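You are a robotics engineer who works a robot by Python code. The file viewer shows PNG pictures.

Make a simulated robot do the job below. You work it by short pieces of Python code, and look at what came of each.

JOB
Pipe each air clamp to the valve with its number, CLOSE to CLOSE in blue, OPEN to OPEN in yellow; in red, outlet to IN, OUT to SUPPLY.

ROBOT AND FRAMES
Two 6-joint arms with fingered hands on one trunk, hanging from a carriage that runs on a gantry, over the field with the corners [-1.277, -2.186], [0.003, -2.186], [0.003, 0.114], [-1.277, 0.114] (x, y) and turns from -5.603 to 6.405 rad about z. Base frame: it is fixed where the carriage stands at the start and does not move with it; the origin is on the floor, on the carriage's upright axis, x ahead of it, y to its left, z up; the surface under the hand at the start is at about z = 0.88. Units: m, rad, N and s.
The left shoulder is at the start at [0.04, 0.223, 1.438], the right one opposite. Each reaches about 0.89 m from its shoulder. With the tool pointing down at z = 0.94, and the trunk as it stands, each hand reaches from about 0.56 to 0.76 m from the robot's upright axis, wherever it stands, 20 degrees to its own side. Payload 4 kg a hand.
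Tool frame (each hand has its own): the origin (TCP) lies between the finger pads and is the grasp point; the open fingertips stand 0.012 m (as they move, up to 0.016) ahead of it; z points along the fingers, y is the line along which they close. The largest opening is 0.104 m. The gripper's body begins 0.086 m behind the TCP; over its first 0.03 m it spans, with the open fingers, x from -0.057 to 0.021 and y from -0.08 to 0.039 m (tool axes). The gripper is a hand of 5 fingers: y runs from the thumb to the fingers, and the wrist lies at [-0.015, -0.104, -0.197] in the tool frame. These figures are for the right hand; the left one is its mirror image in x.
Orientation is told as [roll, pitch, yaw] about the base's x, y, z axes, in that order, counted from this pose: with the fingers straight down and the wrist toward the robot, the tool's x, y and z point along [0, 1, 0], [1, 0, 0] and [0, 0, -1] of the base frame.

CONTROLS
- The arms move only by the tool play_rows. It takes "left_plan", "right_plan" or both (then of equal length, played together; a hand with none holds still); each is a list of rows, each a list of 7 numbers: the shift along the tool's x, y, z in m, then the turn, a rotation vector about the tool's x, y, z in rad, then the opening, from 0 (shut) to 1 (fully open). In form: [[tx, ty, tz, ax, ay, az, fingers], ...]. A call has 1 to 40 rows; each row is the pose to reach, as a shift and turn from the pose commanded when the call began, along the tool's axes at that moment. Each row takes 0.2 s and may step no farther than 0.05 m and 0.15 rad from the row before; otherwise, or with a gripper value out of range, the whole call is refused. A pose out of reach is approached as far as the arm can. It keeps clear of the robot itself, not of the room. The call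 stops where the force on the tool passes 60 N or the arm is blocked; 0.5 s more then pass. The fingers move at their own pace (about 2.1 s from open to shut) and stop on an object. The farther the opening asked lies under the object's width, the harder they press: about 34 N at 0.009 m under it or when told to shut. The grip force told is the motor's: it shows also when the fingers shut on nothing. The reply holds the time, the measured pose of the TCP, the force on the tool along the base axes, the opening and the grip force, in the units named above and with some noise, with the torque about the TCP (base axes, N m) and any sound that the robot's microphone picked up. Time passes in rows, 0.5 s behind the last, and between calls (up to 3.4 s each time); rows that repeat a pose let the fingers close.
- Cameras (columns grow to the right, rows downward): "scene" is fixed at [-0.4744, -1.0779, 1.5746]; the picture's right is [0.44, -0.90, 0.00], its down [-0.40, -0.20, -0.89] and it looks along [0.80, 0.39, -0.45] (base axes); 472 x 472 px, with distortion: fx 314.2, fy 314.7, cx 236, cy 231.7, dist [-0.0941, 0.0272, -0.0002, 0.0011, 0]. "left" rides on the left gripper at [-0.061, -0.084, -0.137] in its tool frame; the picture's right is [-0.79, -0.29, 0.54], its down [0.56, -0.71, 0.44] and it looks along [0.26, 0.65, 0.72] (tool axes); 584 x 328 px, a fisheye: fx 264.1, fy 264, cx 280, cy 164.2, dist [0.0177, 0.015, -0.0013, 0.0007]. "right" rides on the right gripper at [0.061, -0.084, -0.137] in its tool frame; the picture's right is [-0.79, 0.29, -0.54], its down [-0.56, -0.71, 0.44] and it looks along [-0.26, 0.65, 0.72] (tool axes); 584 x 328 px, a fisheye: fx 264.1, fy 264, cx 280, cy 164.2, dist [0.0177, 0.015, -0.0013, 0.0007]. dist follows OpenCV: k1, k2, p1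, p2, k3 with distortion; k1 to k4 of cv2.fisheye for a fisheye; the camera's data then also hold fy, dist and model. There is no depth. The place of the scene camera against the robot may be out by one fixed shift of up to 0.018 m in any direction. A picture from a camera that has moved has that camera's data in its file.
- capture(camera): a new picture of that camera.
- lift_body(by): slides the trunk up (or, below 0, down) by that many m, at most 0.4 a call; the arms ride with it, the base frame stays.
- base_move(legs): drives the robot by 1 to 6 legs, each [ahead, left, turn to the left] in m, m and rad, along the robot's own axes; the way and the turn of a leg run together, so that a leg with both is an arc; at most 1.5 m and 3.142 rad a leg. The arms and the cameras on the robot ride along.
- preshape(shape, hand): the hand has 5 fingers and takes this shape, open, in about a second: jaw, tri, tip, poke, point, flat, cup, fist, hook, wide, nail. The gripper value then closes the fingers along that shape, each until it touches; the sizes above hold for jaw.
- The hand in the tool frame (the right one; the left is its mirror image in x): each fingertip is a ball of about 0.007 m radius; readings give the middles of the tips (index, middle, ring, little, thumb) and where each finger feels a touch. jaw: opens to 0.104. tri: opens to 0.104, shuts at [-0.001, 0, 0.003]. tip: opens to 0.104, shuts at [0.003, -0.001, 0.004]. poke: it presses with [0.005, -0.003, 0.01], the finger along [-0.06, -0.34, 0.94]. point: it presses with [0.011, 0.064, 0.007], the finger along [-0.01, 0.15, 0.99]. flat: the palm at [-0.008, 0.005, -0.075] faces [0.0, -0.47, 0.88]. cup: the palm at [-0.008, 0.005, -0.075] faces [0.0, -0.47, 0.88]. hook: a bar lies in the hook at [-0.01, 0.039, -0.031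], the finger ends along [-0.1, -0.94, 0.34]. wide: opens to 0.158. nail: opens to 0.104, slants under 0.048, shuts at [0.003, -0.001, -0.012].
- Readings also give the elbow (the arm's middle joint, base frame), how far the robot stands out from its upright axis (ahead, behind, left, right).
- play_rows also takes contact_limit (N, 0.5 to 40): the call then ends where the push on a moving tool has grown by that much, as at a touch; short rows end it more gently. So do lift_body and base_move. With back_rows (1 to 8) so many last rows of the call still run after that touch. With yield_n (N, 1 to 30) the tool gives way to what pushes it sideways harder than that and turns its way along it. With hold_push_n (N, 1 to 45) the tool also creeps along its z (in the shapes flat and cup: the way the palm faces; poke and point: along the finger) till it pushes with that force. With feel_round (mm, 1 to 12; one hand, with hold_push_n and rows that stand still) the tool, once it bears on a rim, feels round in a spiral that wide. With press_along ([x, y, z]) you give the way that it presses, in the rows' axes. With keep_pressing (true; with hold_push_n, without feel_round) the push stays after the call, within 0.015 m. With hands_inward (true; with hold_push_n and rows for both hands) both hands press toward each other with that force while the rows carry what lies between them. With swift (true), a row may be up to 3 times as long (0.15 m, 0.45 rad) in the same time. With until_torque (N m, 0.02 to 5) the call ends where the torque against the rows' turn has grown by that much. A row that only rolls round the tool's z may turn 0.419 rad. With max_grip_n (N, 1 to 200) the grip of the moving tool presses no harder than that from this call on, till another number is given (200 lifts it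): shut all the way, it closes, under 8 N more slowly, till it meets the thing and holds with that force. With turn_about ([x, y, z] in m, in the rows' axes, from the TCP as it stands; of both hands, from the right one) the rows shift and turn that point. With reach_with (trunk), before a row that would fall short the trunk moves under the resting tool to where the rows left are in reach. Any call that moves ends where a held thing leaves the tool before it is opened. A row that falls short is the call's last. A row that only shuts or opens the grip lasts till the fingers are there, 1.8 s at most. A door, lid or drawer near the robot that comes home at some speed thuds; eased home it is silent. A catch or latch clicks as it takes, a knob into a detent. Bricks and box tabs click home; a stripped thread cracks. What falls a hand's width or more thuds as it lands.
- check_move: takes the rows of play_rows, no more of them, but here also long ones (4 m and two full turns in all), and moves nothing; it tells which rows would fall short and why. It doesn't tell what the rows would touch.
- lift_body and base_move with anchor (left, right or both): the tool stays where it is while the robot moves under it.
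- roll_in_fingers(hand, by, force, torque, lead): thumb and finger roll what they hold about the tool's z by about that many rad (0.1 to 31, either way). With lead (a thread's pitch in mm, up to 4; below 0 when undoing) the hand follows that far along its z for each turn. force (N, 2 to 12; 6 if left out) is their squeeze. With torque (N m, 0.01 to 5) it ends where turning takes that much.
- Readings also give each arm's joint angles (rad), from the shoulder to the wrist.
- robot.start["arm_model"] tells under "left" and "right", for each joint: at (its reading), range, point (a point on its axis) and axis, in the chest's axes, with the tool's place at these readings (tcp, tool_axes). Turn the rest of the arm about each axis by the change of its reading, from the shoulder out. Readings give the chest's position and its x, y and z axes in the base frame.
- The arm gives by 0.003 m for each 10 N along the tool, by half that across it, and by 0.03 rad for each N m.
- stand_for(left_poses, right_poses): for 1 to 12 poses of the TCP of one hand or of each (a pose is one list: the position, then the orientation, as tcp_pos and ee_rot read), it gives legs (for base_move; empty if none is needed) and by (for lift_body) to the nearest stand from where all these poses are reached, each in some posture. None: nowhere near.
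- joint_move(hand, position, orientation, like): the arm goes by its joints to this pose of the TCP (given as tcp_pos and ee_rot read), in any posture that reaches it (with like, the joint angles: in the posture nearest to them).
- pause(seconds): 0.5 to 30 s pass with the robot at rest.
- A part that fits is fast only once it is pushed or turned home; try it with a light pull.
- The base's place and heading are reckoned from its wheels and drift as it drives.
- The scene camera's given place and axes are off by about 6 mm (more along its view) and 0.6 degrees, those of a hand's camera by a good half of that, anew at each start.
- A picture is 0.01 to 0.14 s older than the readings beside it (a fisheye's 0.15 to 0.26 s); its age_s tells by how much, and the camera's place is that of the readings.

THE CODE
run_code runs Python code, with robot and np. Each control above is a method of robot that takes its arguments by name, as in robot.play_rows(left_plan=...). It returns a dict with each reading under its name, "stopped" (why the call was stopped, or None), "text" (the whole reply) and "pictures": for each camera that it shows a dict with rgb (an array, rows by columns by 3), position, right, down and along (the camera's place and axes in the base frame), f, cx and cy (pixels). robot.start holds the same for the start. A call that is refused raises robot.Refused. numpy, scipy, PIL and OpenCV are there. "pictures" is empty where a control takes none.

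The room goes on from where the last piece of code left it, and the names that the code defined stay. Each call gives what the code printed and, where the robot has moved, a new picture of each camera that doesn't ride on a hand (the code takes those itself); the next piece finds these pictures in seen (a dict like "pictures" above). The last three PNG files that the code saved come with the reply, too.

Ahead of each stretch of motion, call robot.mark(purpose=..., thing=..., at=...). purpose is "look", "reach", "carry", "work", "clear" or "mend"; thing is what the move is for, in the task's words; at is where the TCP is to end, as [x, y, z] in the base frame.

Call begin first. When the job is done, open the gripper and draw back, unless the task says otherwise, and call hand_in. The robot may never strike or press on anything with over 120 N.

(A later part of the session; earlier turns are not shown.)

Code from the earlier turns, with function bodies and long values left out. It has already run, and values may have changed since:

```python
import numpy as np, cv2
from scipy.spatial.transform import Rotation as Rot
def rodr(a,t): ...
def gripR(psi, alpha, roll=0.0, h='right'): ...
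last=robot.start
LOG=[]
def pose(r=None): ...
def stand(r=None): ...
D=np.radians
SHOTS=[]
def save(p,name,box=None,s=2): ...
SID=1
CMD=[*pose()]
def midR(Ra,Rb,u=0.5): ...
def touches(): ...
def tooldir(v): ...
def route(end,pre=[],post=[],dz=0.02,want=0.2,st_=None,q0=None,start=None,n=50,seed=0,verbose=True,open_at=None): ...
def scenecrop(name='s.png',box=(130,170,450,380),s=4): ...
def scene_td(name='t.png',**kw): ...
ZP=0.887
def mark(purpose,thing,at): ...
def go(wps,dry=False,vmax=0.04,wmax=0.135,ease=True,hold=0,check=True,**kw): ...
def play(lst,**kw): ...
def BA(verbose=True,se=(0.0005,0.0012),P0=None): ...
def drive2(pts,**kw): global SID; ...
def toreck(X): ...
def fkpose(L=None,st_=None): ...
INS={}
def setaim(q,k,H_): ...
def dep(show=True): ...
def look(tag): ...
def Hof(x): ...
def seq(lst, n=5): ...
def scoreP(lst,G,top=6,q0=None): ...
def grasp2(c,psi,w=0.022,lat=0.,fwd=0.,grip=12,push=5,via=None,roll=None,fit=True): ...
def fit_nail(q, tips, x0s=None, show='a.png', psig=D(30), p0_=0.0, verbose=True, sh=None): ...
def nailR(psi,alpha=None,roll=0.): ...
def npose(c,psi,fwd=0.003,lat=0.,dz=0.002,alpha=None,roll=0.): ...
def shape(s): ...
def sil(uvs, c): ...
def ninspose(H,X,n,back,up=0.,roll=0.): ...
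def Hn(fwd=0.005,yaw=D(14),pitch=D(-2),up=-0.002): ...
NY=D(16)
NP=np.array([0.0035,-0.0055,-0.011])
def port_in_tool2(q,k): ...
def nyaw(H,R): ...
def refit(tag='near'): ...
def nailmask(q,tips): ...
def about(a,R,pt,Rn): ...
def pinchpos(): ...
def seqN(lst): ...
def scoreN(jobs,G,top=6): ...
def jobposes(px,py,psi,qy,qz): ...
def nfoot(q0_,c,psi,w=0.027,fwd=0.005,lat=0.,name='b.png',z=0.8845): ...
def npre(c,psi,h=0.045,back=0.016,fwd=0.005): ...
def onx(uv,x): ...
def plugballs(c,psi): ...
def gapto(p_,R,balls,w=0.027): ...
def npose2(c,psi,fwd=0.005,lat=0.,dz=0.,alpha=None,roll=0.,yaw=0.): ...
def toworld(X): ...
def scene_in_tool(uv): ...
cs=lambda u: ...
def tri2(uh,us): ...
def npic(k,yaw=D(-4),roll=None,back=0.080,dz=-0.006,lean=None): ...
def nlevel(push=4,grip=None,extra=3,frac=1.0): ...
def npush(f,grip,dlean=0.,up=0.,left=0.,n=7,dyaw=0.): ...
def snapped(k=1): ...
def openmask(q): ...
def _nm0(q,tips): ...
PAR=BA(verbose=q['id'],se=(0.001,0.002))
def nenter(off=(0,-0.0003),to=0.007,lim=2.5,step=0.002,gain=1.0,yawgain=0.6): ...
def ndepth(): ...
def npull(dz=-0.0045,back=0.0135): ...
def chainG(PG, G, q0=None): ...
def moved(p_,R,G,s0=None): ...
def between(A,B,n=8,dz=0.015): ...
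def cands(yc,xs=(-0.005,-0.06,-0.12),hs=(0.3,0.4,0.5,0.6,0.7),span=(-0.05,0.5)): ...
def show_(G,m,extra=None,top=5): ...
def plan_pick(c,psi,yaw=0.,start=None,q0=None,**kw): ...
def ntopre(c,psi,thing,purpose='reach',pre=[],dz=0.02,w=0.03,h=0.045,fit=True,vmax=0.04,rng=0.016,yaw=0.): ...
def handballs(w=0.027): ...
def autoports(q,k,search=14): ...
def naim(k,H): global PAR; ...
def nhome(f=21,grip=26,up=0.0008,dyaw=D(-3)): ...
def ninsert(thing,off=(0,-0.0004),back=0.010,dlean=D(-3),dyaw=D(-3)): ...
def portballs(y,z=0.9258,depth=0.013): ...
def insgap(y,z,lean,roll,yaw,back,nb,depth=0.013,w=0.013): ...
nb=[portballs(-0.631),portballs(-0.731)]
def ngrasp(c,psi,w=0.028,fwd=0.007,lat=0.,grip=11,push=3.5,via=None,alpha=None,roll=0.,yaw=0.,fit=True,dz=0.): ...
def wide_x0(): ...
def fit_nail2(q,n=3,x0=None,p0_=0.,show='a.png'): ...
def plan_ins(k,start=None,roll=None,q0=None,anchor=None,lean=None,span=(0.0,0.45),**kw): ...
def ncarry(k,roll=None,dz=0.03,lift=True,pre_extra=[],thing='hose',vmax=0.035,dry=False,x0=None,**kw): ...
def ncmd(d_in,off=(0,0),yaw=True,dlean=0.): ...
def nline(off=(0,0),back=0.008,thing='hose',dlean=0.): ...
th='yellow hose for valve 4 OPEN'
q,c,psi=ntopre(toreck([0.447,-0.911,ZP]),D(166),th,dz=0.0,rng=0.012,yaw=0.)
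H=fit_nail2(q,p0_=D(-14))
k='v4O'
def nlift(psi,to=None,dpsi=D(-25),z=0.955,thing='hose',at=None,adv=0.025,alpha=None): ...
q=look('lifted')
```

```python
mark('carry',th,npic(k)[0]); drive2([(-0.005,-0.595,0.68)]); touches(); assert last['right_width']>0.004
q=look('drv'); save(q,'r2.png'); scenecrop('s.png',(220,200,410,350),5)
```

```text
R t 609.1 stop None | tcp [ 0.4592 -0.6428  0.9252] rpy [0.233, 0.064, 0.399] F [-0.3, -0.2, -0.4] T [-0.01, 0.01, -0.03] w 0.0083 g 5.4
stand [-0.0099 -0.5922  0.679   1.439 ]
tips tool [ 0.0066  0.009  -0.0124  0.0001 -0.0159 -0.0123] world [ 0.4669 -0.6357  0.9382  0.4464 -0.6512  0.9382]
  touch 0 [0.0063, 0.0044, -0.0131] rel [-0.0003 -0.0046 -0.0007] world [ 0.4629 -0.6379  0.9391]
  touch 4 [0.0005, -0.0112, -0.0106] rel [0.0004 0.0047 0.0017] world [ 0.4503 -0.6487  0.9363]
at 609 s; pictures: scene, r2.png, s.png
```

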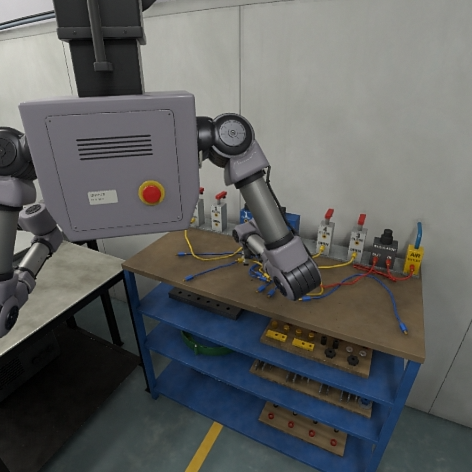

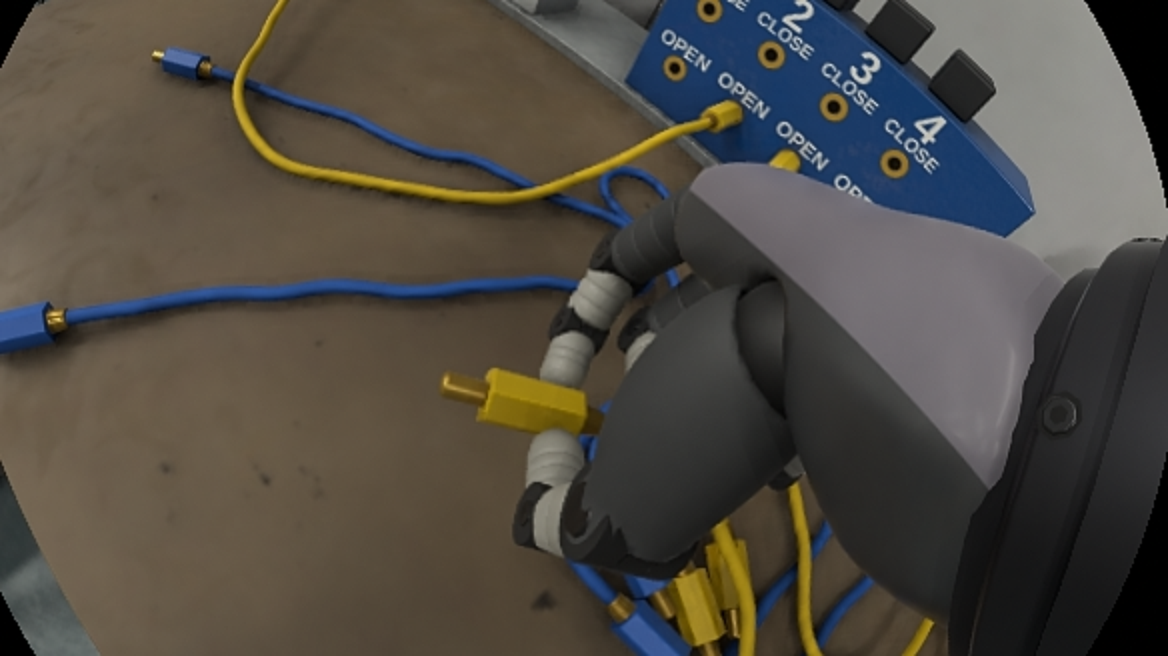

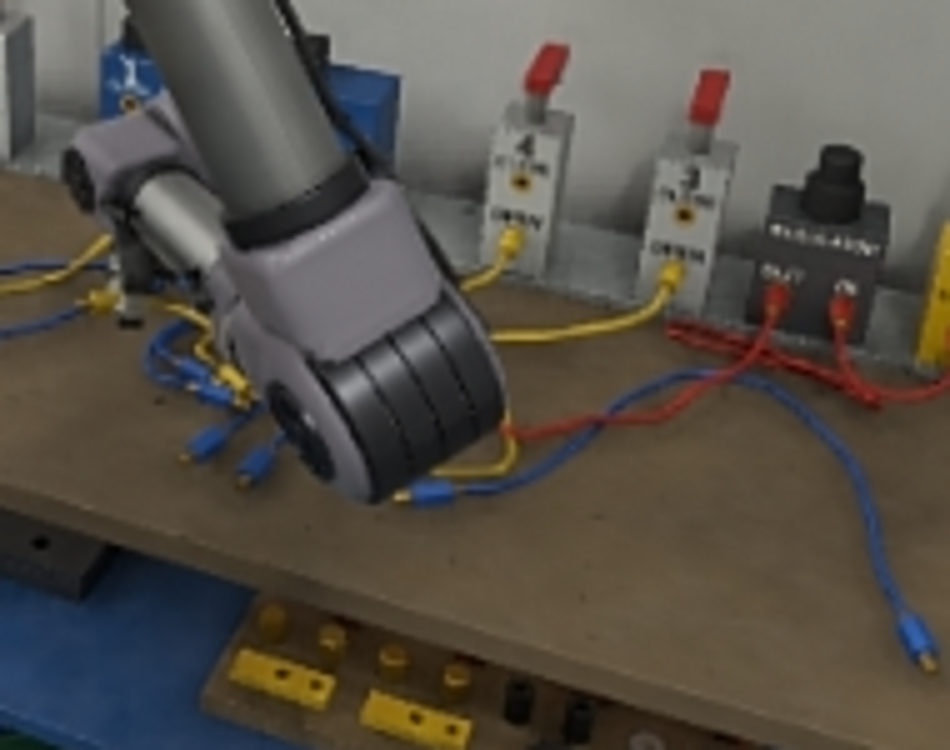

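```python
def ncarry(k,roll=None,dz=0.03,lift=True,pre_extra=[],thing='hose',vmax=0.035,dry=False,x0=None,pdz=-0.006,**kw):
    e=npic(k,roll=roll,dz=pdz,**kw); a=CMD[0].copy(); R=CMD[1].copy()
    pre=([(a+[0,0,0.014],R,0.0),(a+[0.003,0,0.045],midR(R,e[1],0.04),0.0)] if lift else [])+pre_extra
    wps=route((*e,0.0),pre=pre,dz=dz)
    if dry: go(wps,vmax=vmax,wmax=0.14,dry=True); return wps
    mark('carry',thing,e[0]); go(wps,vmax=vmax,wmax=0.14,hold=2); touches()
    q=look(k); save(q,'r2.png')
    if last['right_width']<0.003: print('EMPTY'); return q,None
    H=fit_nail2(q,x0=x0); print('   world dir',pose()[1]@H['d']); return q,H
def naim(k,H,q=None):
    global PAR
    q=q or look(k); F=autoports(q,k); PAR=BA(verbose=False,se=(0.001,0.002)); o=setaim(q,k,H)
    print('   world yaw,pitch',np.round(np.degrees(nyaw(H,pose()[1])),1),'e',np.round(PAR['e%d'%q['id']]*1000,1),'stand',np.round(PAR['s%d'%SID]*1000,1)); assert F[k][2]>5.5 and abs(o[1])<14 and abs(o[2])<16
    return q,H
q,H=ncarry(k,roll=D(2),lift=False,dz=0.02,thing=th,x0=H['x'],lean=D(18),pdz=0.0)
q,H=naim(k,H,q)
```

```text
route [ 0.02 -0.   -0.08 -0.01  0.   -0.08] q min 0.21 len 0.18 rows 19 clear 0.022
rows 19 max err 0.0000 min margin 0.21 max dq 0.14 end q [ 0.3   0.2   1.2  -0.33 -1.8   2.59]
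R t 613.3 stop None | tcp [ 0.6313 -0.6848  0.914 ] rpy [0.297, 0.117, -1.905] F [-0.5, -0.1, -0.3] T [0.01, 0.01, 0.04] w 0.0088 g 5.2
    right_mean force : [-0.15, -0.18, -0.37]
tips tool [ 0.0066  0.0082 -0.0124 -0.0012 -0.0163 -0.0123] world [ 0.6306 -0.6949  0.9267  0.6317 -0.6692  0.9272]
  touch 0 [0.0041, 0.0041, -0.0136] rel [-0.0025 -0.0041 -0.0012] world [ 0.6294 -0.6902  0.9276]
  touch 4 [0.0012, -0.0105, -0.0121] rel [0.0024 0.0058 0.0002] world [ 0.632  -0.6755  0.9271]
in pinch fwd,lat,up [ 7.6 -0.1 -1.4] yaw,pitch,roll [22.6 -9.2 13. ] rms 4.9 tip [ 34.2 -17.1  -5.4]
   world dir [0.9867 0.0426 0.1567]
   v4O [142.9 193.6] shift [4.  1.9] score 11.4
   v3C [ 87.1 269.4] shift [6.6 3.4] score 14.7
   v4C [120.  145.8] shift [5.4 2.6] score 15.9
   tip - port (in, left, up) mm [-45.4  -0.1   5.8]
   world yaw,pitch [2.4 9.1] e [ 0.  -0.   0.4 -0.1  0.2 -0. ] stand [ 2.  -0.5 -0.6]
at 614 s; pictures: scene, r2.png, a.png, b.png
```

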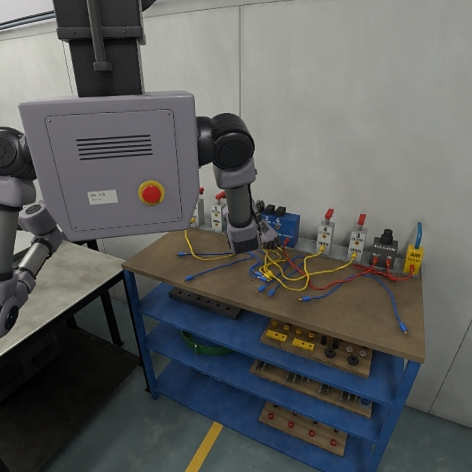

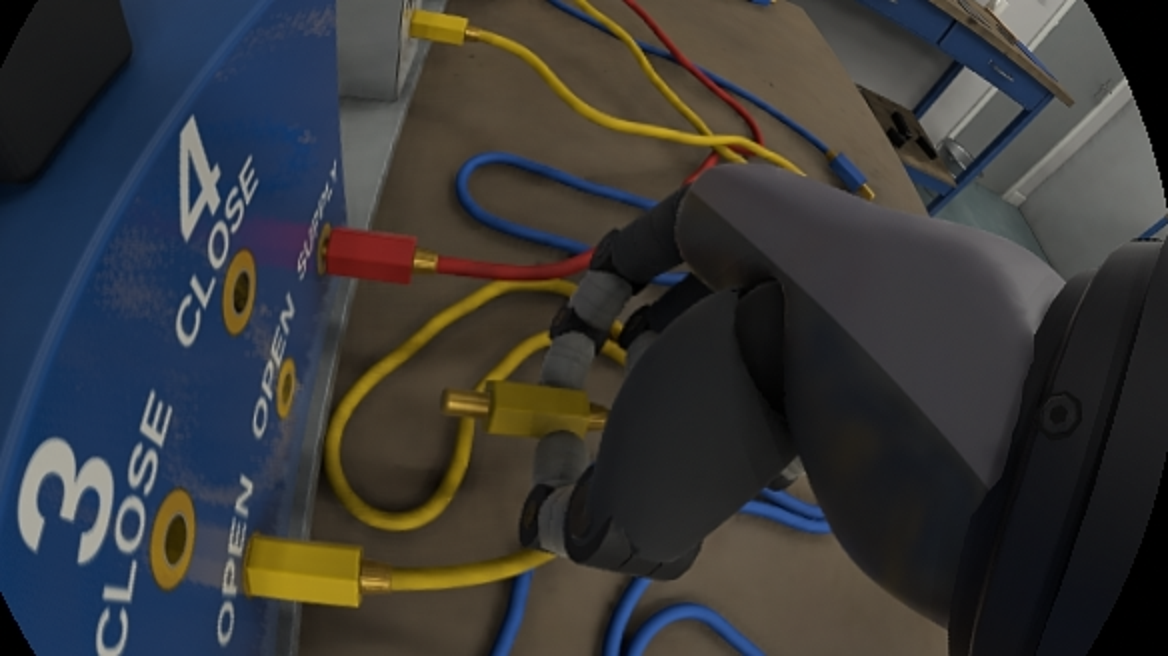

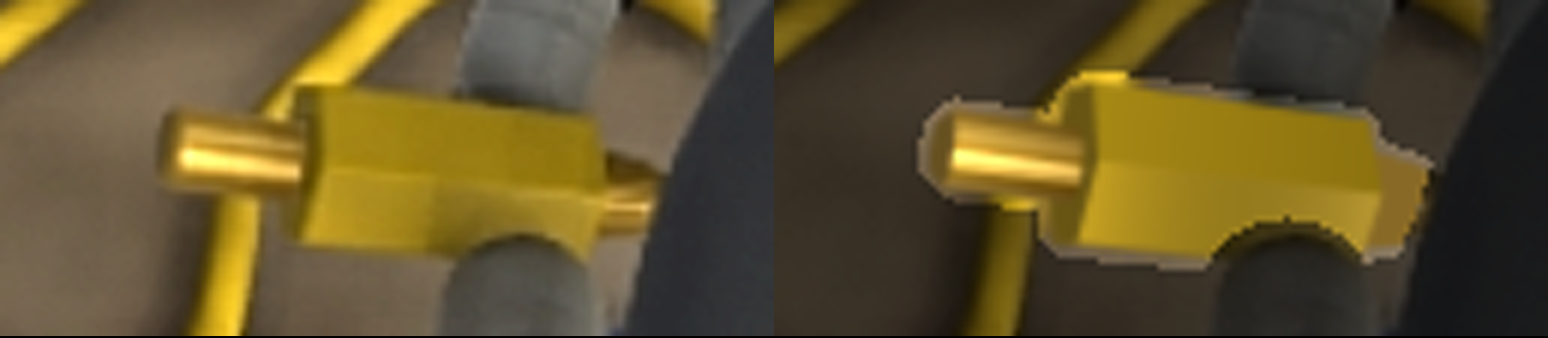

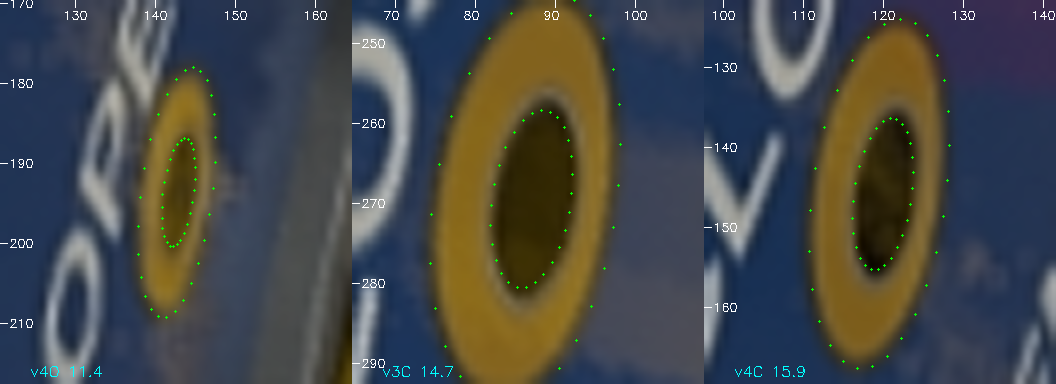

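```python
def camgap(cam):
    g=[]
    for y in (-0.5295,-0.580,-0.633,-0.685):
        lo=np.array([0.733,y-0.017,1.02]); hi=np.array([0.77,y+0.017,1.05]); g.append(np.linalg.norm(cam-np.clip(cam,lo,hi)))
    g.append(np.linalg.norm(cam-np.clip(cam,[0.714,-0.762,0.88],[0.80,-0.50,1.021]))); return min(g)
for depth,lean,yaw in ((-0.01,20,-6.5),(0.003,20,-6.5),(0.003,24,-6.5),(0.009,24,-10),(0.013,26,-14),(0.016,26,-17),(0.016,29,-17)):
    s=''
    for roll in (-5,-3,-1,1):
        g,f_,cam,zm=insgap(-0.681,0.9258+0.0014,lean,roll,yaw,0.0217,nb,depth=depth); s+=' | r%2d %4.1f %4.1f f%4.1f c%4.1f'%(roll,g[0]*1e3,g[1]*1e3,f_*1e3,camgap(cam)*1e3)
    print(depth,lean,yaw,s)
```

```text
-0.01 20 -6.5  | r-5  4.9  5.2 f29.9 c32.2 | r-3  5.6  4.3 f29.9 c33.8 | r-1  6.3  3.1 f29.9 c35.5 | r 1  7.1  1.9 f29.9 c37.2
0.003 20 -6.5  | r-5  0.9  2.5 f16.9 c22.1 | r-3  1.6  1.4 f16.9 c24.0 | r-1  2.3  0.4 f16.9 c26.1 | r 1  3.1 -0.6 f16.9 c28.2
0.003 24 -6.5  | r-5  1.0  2.3 f17.4 c30.8 | r-3  1.6  1.2 f17.5 c32.4 | r-1  2.4  0.3 f17.5 c34.3 | r 1  3.2 -1.1 f17.5 c36.1
0.009 24 -10  | r-5  1.2  1.9 f 9.4 c23.2 | r-3  1.9  1.0 f 9.4 c25.5 | r-1  2.6 -0.1 f 9.5 c27.8 | r 1  3.4 -1.4 f 9.5 c30.0
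0.013 26 -14  | r-5  1.7  2.2 f 3.4 c21.4 | r-3  2.3  1.3 f 3.5 c24.1 | r-1  3.0  0.4 f 3.5 c26.6 | r 1  3.9 -0.9 f 3.6 c29.1
0.016 26 -17  | r-5  2.2  2.6 f-1.3 c18.9 | r-3  2.8  1.7 f-1.2 c21.7 | r-1  3.5  1.0 f-1.1 c24.2 | r 1  4.3 -0.1 f-1.0 c26.7
0.016 29 -17  | r-5  2.0  2.5 f-0.8 c22.4 | r-3  2.7  1.6 f-0.8 c25.1 | r-1  3.4  0.8 f-0.7 c27.8 | r 1  4.2 -0.3 f-0.6 c30.4
at 614 s; pictures: none, as the robot has not moved
```

```python
def ncmd(d_in,off=(0,0),yaw=True,dlean=0.,droll=0.):
    a,R=fkpose(st_=INS['st']); Hh=INS['H']; Rd=rodr(INS['l'],-dlean)@rodr(INS['n'],droll)@R; y,p_=nyaw(Hh,Rd); Rd=rodr(INS['z'],-y)@Rd if yaw else Rd
    pd=INS['X']+d_in*INS['n']+off[0]*INS['l']+off[1]*INS['z']-Rd@Hh['tip']; return CMD[0]+CMD[1]@(R.T@(pd-a)),CMD[1]@(R.T@Rd)
def nline(off=(0,0),back=0.008,thing='hose',dlean=0.,droll=0.):
    pc,Rc=ncmd(-back,off,dlean=dlean,droll=droll); nn=INS['n']; mark('work',thing,pc+nn*(back+0.012))
    go([(pc-nn*0.012,Rc,0.0),(pc,Rc,0.0)],vmax=0.022,hold=1,check=False); return refit()
def npush(f,grip,dlean=0.,up=0.,left=0.,n=7,dyaw=0.,droll=0.):
    a,R=CMD[0].copy(),CMD[1].copy(); nn=INS['n']; L=[]
    for i in range(1,4):
        Rn=rodr(INS['z'],dyaw*i/3)@rodr(INS['l'],-dlean*i/3)@rodr(nn,droll*i/3)@R; p_,_=about(a,R,NP,Rn); L.append((p_+(INS['z']*up+INS['l']*left)*i/3,Rn,0.0))
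    play(L+[L[-1]]*(n-3),hold_push_n=f,max_grip_n=grip,press_along=tooldir(nn)); return pinchpos()
def lry(R=None):
    R=pose()[1] if R is None else R; M=R@rodr([0,0,1],-NY); from scipy.optimize import least_squares
    s=least_squares(lambda v:Rot.from_matrix(gripR(*v).T@M).as_rotvec(),[np.arctan2(M[1,0],M[0,0]),0.3,0.]); return np.round(np.degrees(s.x),1)
q,H=nline(off=(0,-0.0004),back=0.010,thing=th,dlean=D(4),droll=D(-3)); print(lry()); touches()
```

```text
R t 615.6 stop None | tcp [ 0.6691 -0.6849  0.9069] rpy [0.374, 0.092, -1.95] F [-0.5, -0.8, -0.3] T [0.01, 0.03, -0.01] w 0.0088 g 4.9
in pinch fwd,lat,up [ 7.8 -0.4 -1.6] yaw,pitch,roll [ 24.  -15.3  10.4] sd [0.2 0.5] rms 6.0 tip [ 33.3 -17.2  -1.5]
   world yaw,pitch [0.9 6.5]
   tip - port (in, left, up) mm [-9.8  0.7 -3.9]
[-6.9 22.  -0.7]
tips tool [ 0.0066  0.0082 -0.0124 -0.0012 -0.0163 -0.0123] world [ 0.6671 -0.6943  0.92    0.6695 -0.6687  0.9194]
  touch 0 [0.0052, 0.0043, -0.0127] rel [-0.0014 -0.0039 -0.0003] world [ 0.6672 -0.6901  0.9202]
  touch 4 [0.0003, -0.0114, -0.0117] rel [0.0015 0.0049 0.0006] world [ 0.6692 -0.6738  0.9189]
at 616 s; pictures: scene, r2.png, a.png
```

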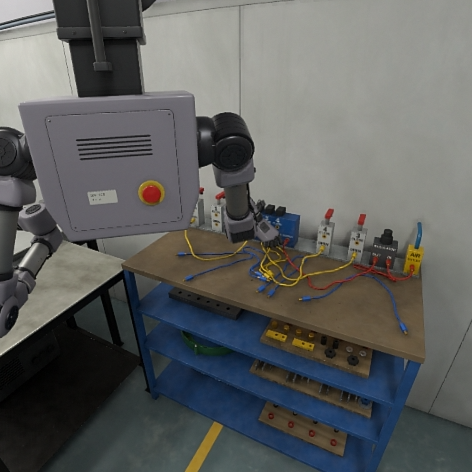

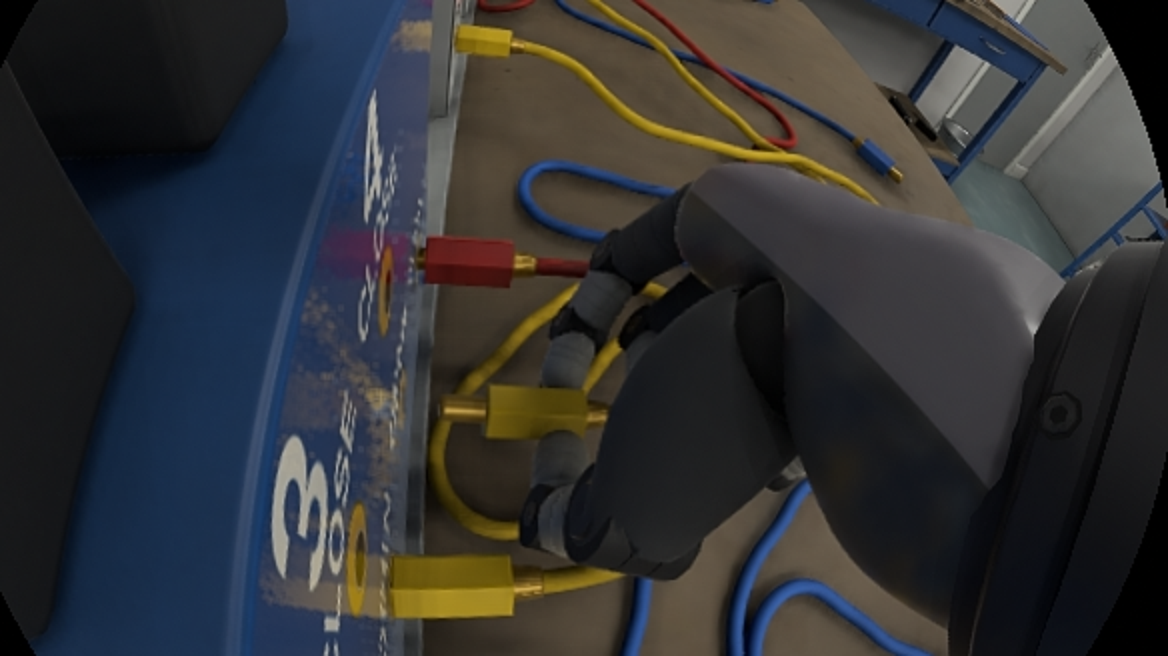

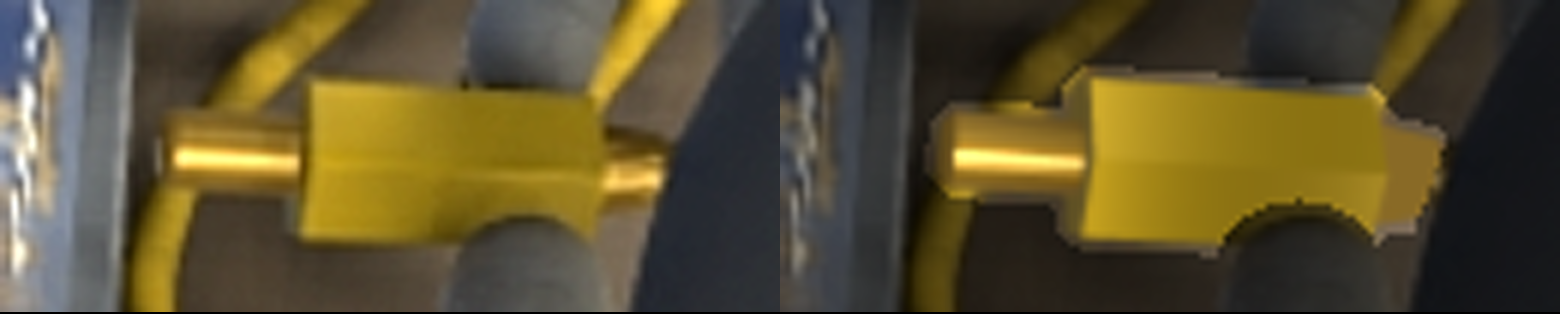

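```python
o=dep(False)/1000; nn=INS['n']; a,R=CMD[0].copy(),CMD[1].copy(); dv=(-0.0004-o[2])*INS['z']*0.85-o[1]*INS['l']+nn*0.005
play([(a+dv*u,R,0.0) for u in (0.5,1,1)]); q,H=refit(); touches()
```

```text
R t 617.4 stop None | tcp [ 0.6743 -0.685   0.9095] rpy [0.374, 0.092, -1.95] F [0.3, -0.5, -0.6] T [0.01, 0.01, 0.0] w 0.0088 g 4.9
in pinch fwd,lat,up [ 7.4 -0.8 -2.7] yaw,pitch,roll [ 24.3 -17.7   3.2] sd [0.2 0.4] rms 6.2 tip [ 32.6 -16.1   0.9]
   world yaw,pitch [1.  4.1]
   tip - port (in, left, up) mm [-5.1 -1.7 -3.8]
tips tool [ 0.0073  0.0083 -0.0109 -0.0012 -0.0155 -0.0134] world [ 0.6734 -0.6948  0.9215  0.674  -0.6695  0.9229]
  touch 0 [0.0045, 0.0037, -0.013] rel [-0.0028 -0.0046 -0.0021] world [ 0.6719 -0.6894  0.9228]
  touch 4 [0.0008, -0.0106, -0.012] rel [0.002  0.0049 0.0014] world [ 0.6744 -0.6748  0.9219]
at 618 s; pictures: scene, r2.png, a.png
```

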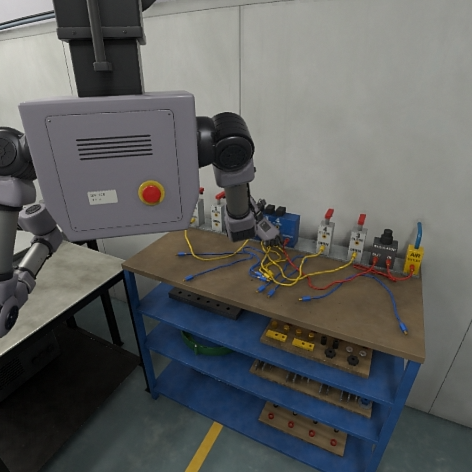

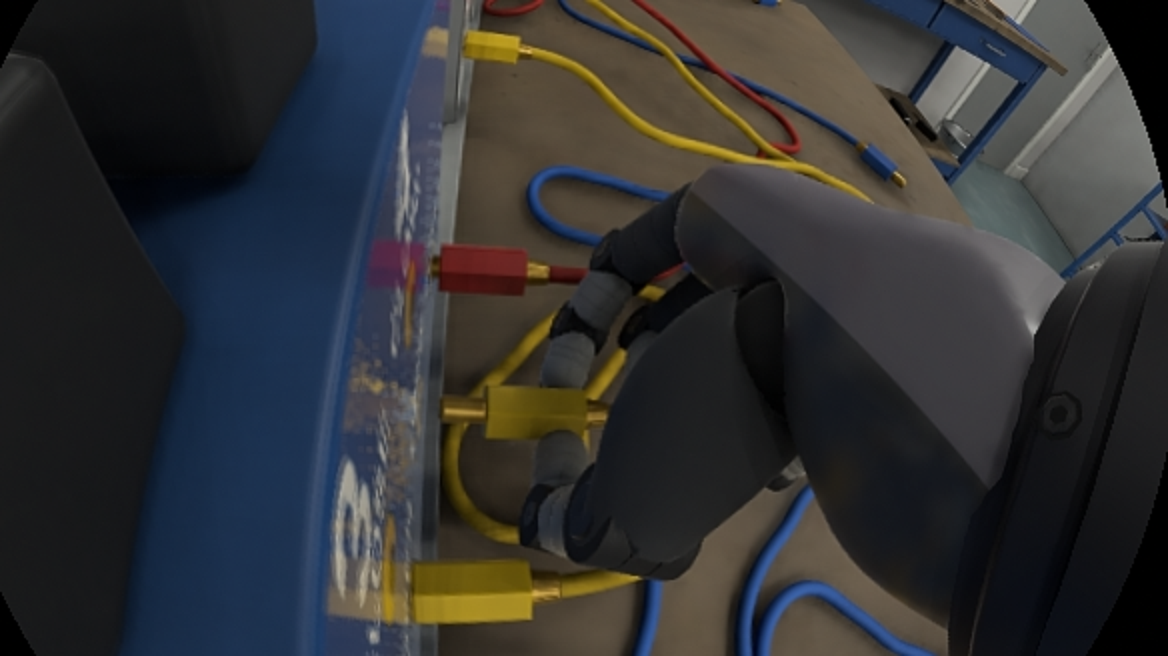

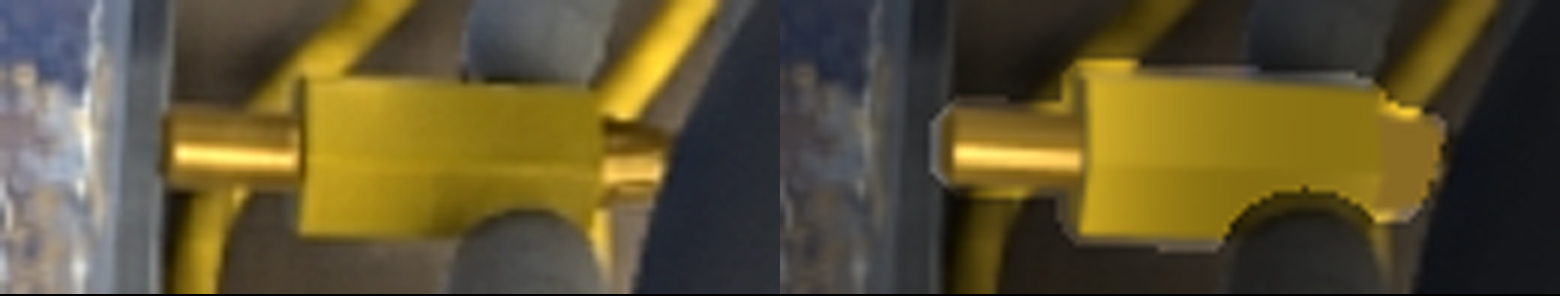

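```python
Ls=[L for L in LOG[-6:] if L.get('right_width',0)>0.005 and L['time']>606]
tp=np.mean([np.array(L['right_fingertips']) for L in Ls],0); ct=np.mean([[L['right_touch'][0],L['right_touch'][4]] for L in Ls],0); print(len(Ls),tp[[0,4]],ct, ct.mean(0))
qs=[z for z in SHOTS if z.get('tag') in ('near','v4O')][-3:]
for z in qs:
    for x0 in (np.array([0.0076,-0.0001,-0.0012,D(23),D(-12),D(10)]),np.array([0.0076,-0.0006,-0.0025,D(24),D(-18),D(4)])):
        Hh=fit_nail(z,tp,x0s=[x0],p0_=D(-14),show=None); v=ct.mean(0)-Hh['c']; v-= (v@Hh['d'])*Hh['d']; print('     contact mid - axis',np.round(v*1000,2))
```

```text
5 [[ 0.0067  0.0085 -0.0121]
 [-0.0009 -0.016  -0.0124]] [[ 0.005   0.0041 -0.0132]
 [ 0.0006 -0.011  -0.0115]] [ 0.0028 -0.0034 -0.0123]
in pinch fwd,lat,up [ 7.3 -0.  -1.4] yaw,pitch,roll [22.7 -9.8 11.2] sd [0.2 0.4] rms 4.8 tip [ 34.1 -16.7  -5. ]
     contact mid - axis [ 0.31  0.11 -1.4 ]
in pinch fwd,lat,up [ 7.7  0.1 -1.3] yaw,pitch,roll [23.2 -8.4 11.3] sd [0.2 0.4] rms 5.1 tip [ 34.4 -17.4  -5.9]
     contact mid - axis [ 0.32  0.25 -1.31]
in pinch fwd,lat,up [ 7.6 -0.3 -1.9] yaw,pitch,roll [ 24.1 -15.3   9.3] sd [0.2 0.4] rms 6.2 tip [ 33.2 -17.   -1.2]
     contact mid - axis [ 0.44 -0.25 -1.85]
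in pinch fwd,lat,up [ 7.7 -0.7 -1.9] yaw,pitch,roll [ 24.8 -15.    3.6] sd [0.2 0.4] rms 6.1 tip [ 33.4 -17.   -1.4]
     contact mid - axis [ 0.24 -0.62 -1.8 ]
in pinch fwd,lat,up [ 7.6  0.3 -1.1] yaw,pitch,roll [ 23.2 -18.4  14.8] sd [0.2 0.4] rms 6.7 tip [ 32.9 -16.9  -0.2]
     contact mid - axis [ 0.54  0.36 -1.07]
in pinch fwd,lat,up [ 7.5 -0.6 -2. ] yaw,pitch,roll [ 24. -18.   4.] sd [0.2 0.4] rms 6.4 tip [ 32.8 -16.4   0.4]
     contact mid - axis [ 0.41 -0.6  -1.9 ]
at 618 s; pictures: none, as the robot has not moved
```

```python
Hh=dict(Hh); Hh['tip']=np.array([0.033,-0.0168,-0.0003]); INS['H']=Hh; dep()
o=dep(False)/1000; a,R=CMD[0].copy(),CMD[1].copy(); p1=a+(0.0001-o[2])*INS['z']-o[1]*INS['l']
N=6; play([(p1+nn*0.001,R,0.0)]+[(p1+nn*(0.001+(0.006-o[0])*i/N),R,0.0) for i in range(1,N+1)],contact_limit=2.5); dep(); pinchpos(); touches(); q=look('in'); save(q,'r2.png')
```

```text
tip - port (in, left, up) mm [-5.  -1.2 -2.4]
R t 619.8 stop stopped in row 7 (right hand): the force on the tool changed by as much as was asked; the commanded pose now lies on the row's line, as far along as the tool got | tcp [ 0.6819 -0.6836  0.911 ] rpy [0.372, 0.095, -1.95] F [-0.2, 1.0, -0.7] T [0.01, -0.02, 0.0] w 0.0083 g 7.7
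    stopped in row 7 (right hand) : the force on the tool changed by as much as was asked; the commanded pose now lies on the row's line, as far along as the tool got
   tip - port (in, left, up) mm [ 3.7 -0.7 -0.3]
   pinch - port: by TCP [-30.2  -2.5  -2.5] by joints [-30.8  -1.4  -1.7] tips x [ 7.3 -0.6]
tips tool [ 0.0073  0.0083 -0.0109 -0.0006 -0.0151 -0.0129] world [ 0.681  -0.6935  0.923   0.6822 -0.6687  0.9242]
  touch 0 [0.0052, 0.0042, -0.0127] rel [-0.0021 -0.0041 -0.0018] world [ 0.6801 -0.6888  0.9243]
  touch 4 [0.0011, -0.0094, -0.0118] rel [0.0017 0.0057 0.0011] world [ 0.6819 -0.6747  0.9232]
at 620 s; pictures: scene, r2.png
```

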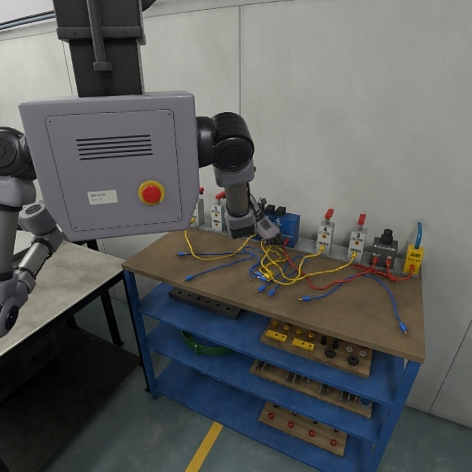

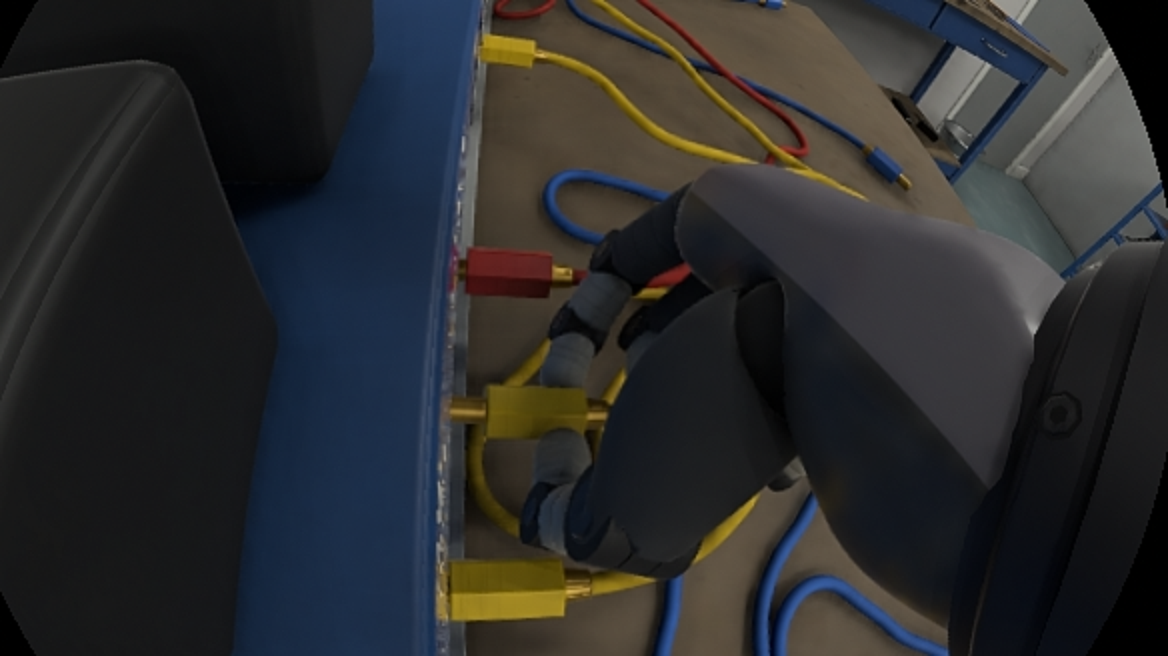

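```python
npush(10,14,dlean=D(3.5),droll=D(-1.5),dyaw=D(-4),up=0.003,left=0.0008,n=7); d2=ndepth(); touches(); print(lry())
a,R=pose(); print('cam gap',camgap(a+R@[0.061,-0.084,-0.137]))
```

```text
R t 621.3 stop None | tcp [ 0.6887 -0.6851  0.9129] rpy [0.444, 0.087, -2.015] F [-7.1, 0.3, -0.8] T [0.03, -0.08, 0.03] w 0.0066 g 14.0
    right_mean force : [-4.72, -0.01, -1.51]
   pinch - port: by TCP [-25.8  -3.8  -1.1] by joints [-26.   -1.5  -0.4] tips x [ 7.3 -3.6]
   depth ~7.3 mm at 7.1 N
tips tool [ 0.0073  0.0083 -0.0109 -0.0036 -0.0131 -0.0138] world [ 0.6864 -0.6944  0.9251  0.6856 -0.6702  0.9249]
  touch 0 [0.0051, 0.0051, -0.0131] rel [-0.0022 -0.0032 -0.0022] world [ 0.6851 -0.6903  0.9264]
  touch 4 [-0.0009, -0.0091, -0.0113] rel [0.0027 0.004  0.0025] world [ 0.6871 -0.6752  0.9235]
[-11.   25.8  -2. ]
cam gap 0.026129376925193414
at 621 s; pictures: scene
```

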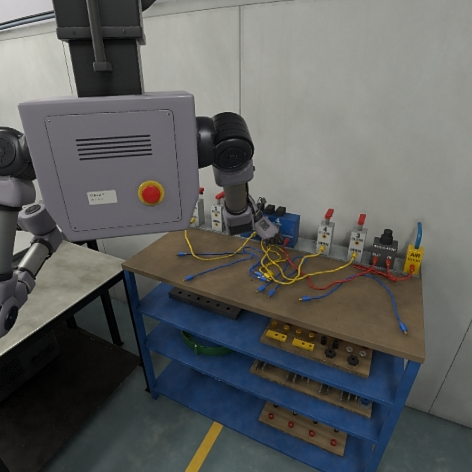

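```python
npush(21,26,dlean=D(3),dyaw=D(-5),up=0.0006,left=0.0005,n=9); d2=ndepth(); touches(); print(lry(),snapped())
a,R=pose(); print('cam gap',camgap(a+R@[0.061,-0.084,-0.137]))
```

```text
R t 623.3 stop None | tcp [ 0.6974 -0.684   0.912 ] rpy [0.486, 0.111, -2.102] F [-18.1, 0.0, 0.9] T [-0.02, -0.18, -0.05] w 0.0059 g 26.3
    right_mean force : [-14.11, -0.26, -0.88]
    heard : snap
   pinch - port: by TCP [-18.7  -2.6  -2.2] by joints [-15.   -1.4   0.2] tips x [ 7.3 -5.4]
   depth ~16.1 mm at 18.1 N
tips tool [ 0.0073  0.0083 -0.0109 -0.0054 -0.0114 -0.0148] world [ 0.6937 -0.693   0.924   0.6925 -0.6693  0.9238]
  touch 0 [0.0046, 0.0042, -0.0128] rel [-0.0027 -0.0041 -0.0019] world [ 0.6929 -0.6879  0.9249]
  touch 4 [-0.0037, -0.0072, -0.0138] rel [0.0017 0.0042 0.001 ] world [ 0.6921 -0.6739  0.9232]
[-16.3  28.5  -1.2] True
cam gap 0.02254287876214182
at 623 s; pictures: scene
```

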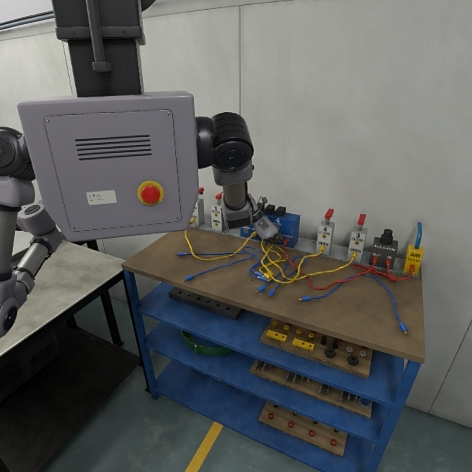

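```python
npull(); print(np.array(last['right_ft_force'])@INS['n']); ndepth(); touches()
qc=scene_td('t.png',x0=0.25,x1=0.8,y0=-0.15,y1=-1.35,res=0.0008); scenecrop('s.png',(170,200,430,350),5); print(stand())
```

```text
R t 624.6 stop None | tcp [ 0.696  -0.6845  0.9125] rpy [0.492, 0.117, -2.098] F [2.3, -0.6, 0.8] T [0.02, 0.08, -0.03] w 0.0041 g 26.2
    right_mean force : [2.03, 0.2, 1.12]
   pinch - port: by TCP [-19.3  -1.9  -1.6] by joints [-20.4   0.1  -0.9] tips x [ 7.1 -5.1]
2.2981369871643187
   depth ~14.8 mm at -2.3 N
tips tool [ 0.0071  0.0068 -0.0118 -0.0051 -0.013  -0.0136] world [ 0.6924 -0.6921  0.9254  0.6925 -0.6688  0.9235]
  touch 0 [0.005, 0.0037, -0.0121] rel [-0.0021 -0.0031 -0.0003] world [ 0.6923 -0.6883  0.925 ]
  touch 4 [-0.0034, -0.0074, -0.0131] rel [0.0017 0.0056 0.0005] world [ 0.6912 -0.6745  0.9232]
[-0.0099 -0.5919  0.681   1.4379]
at 625 s; pictures: scene, t.png, s.png
```

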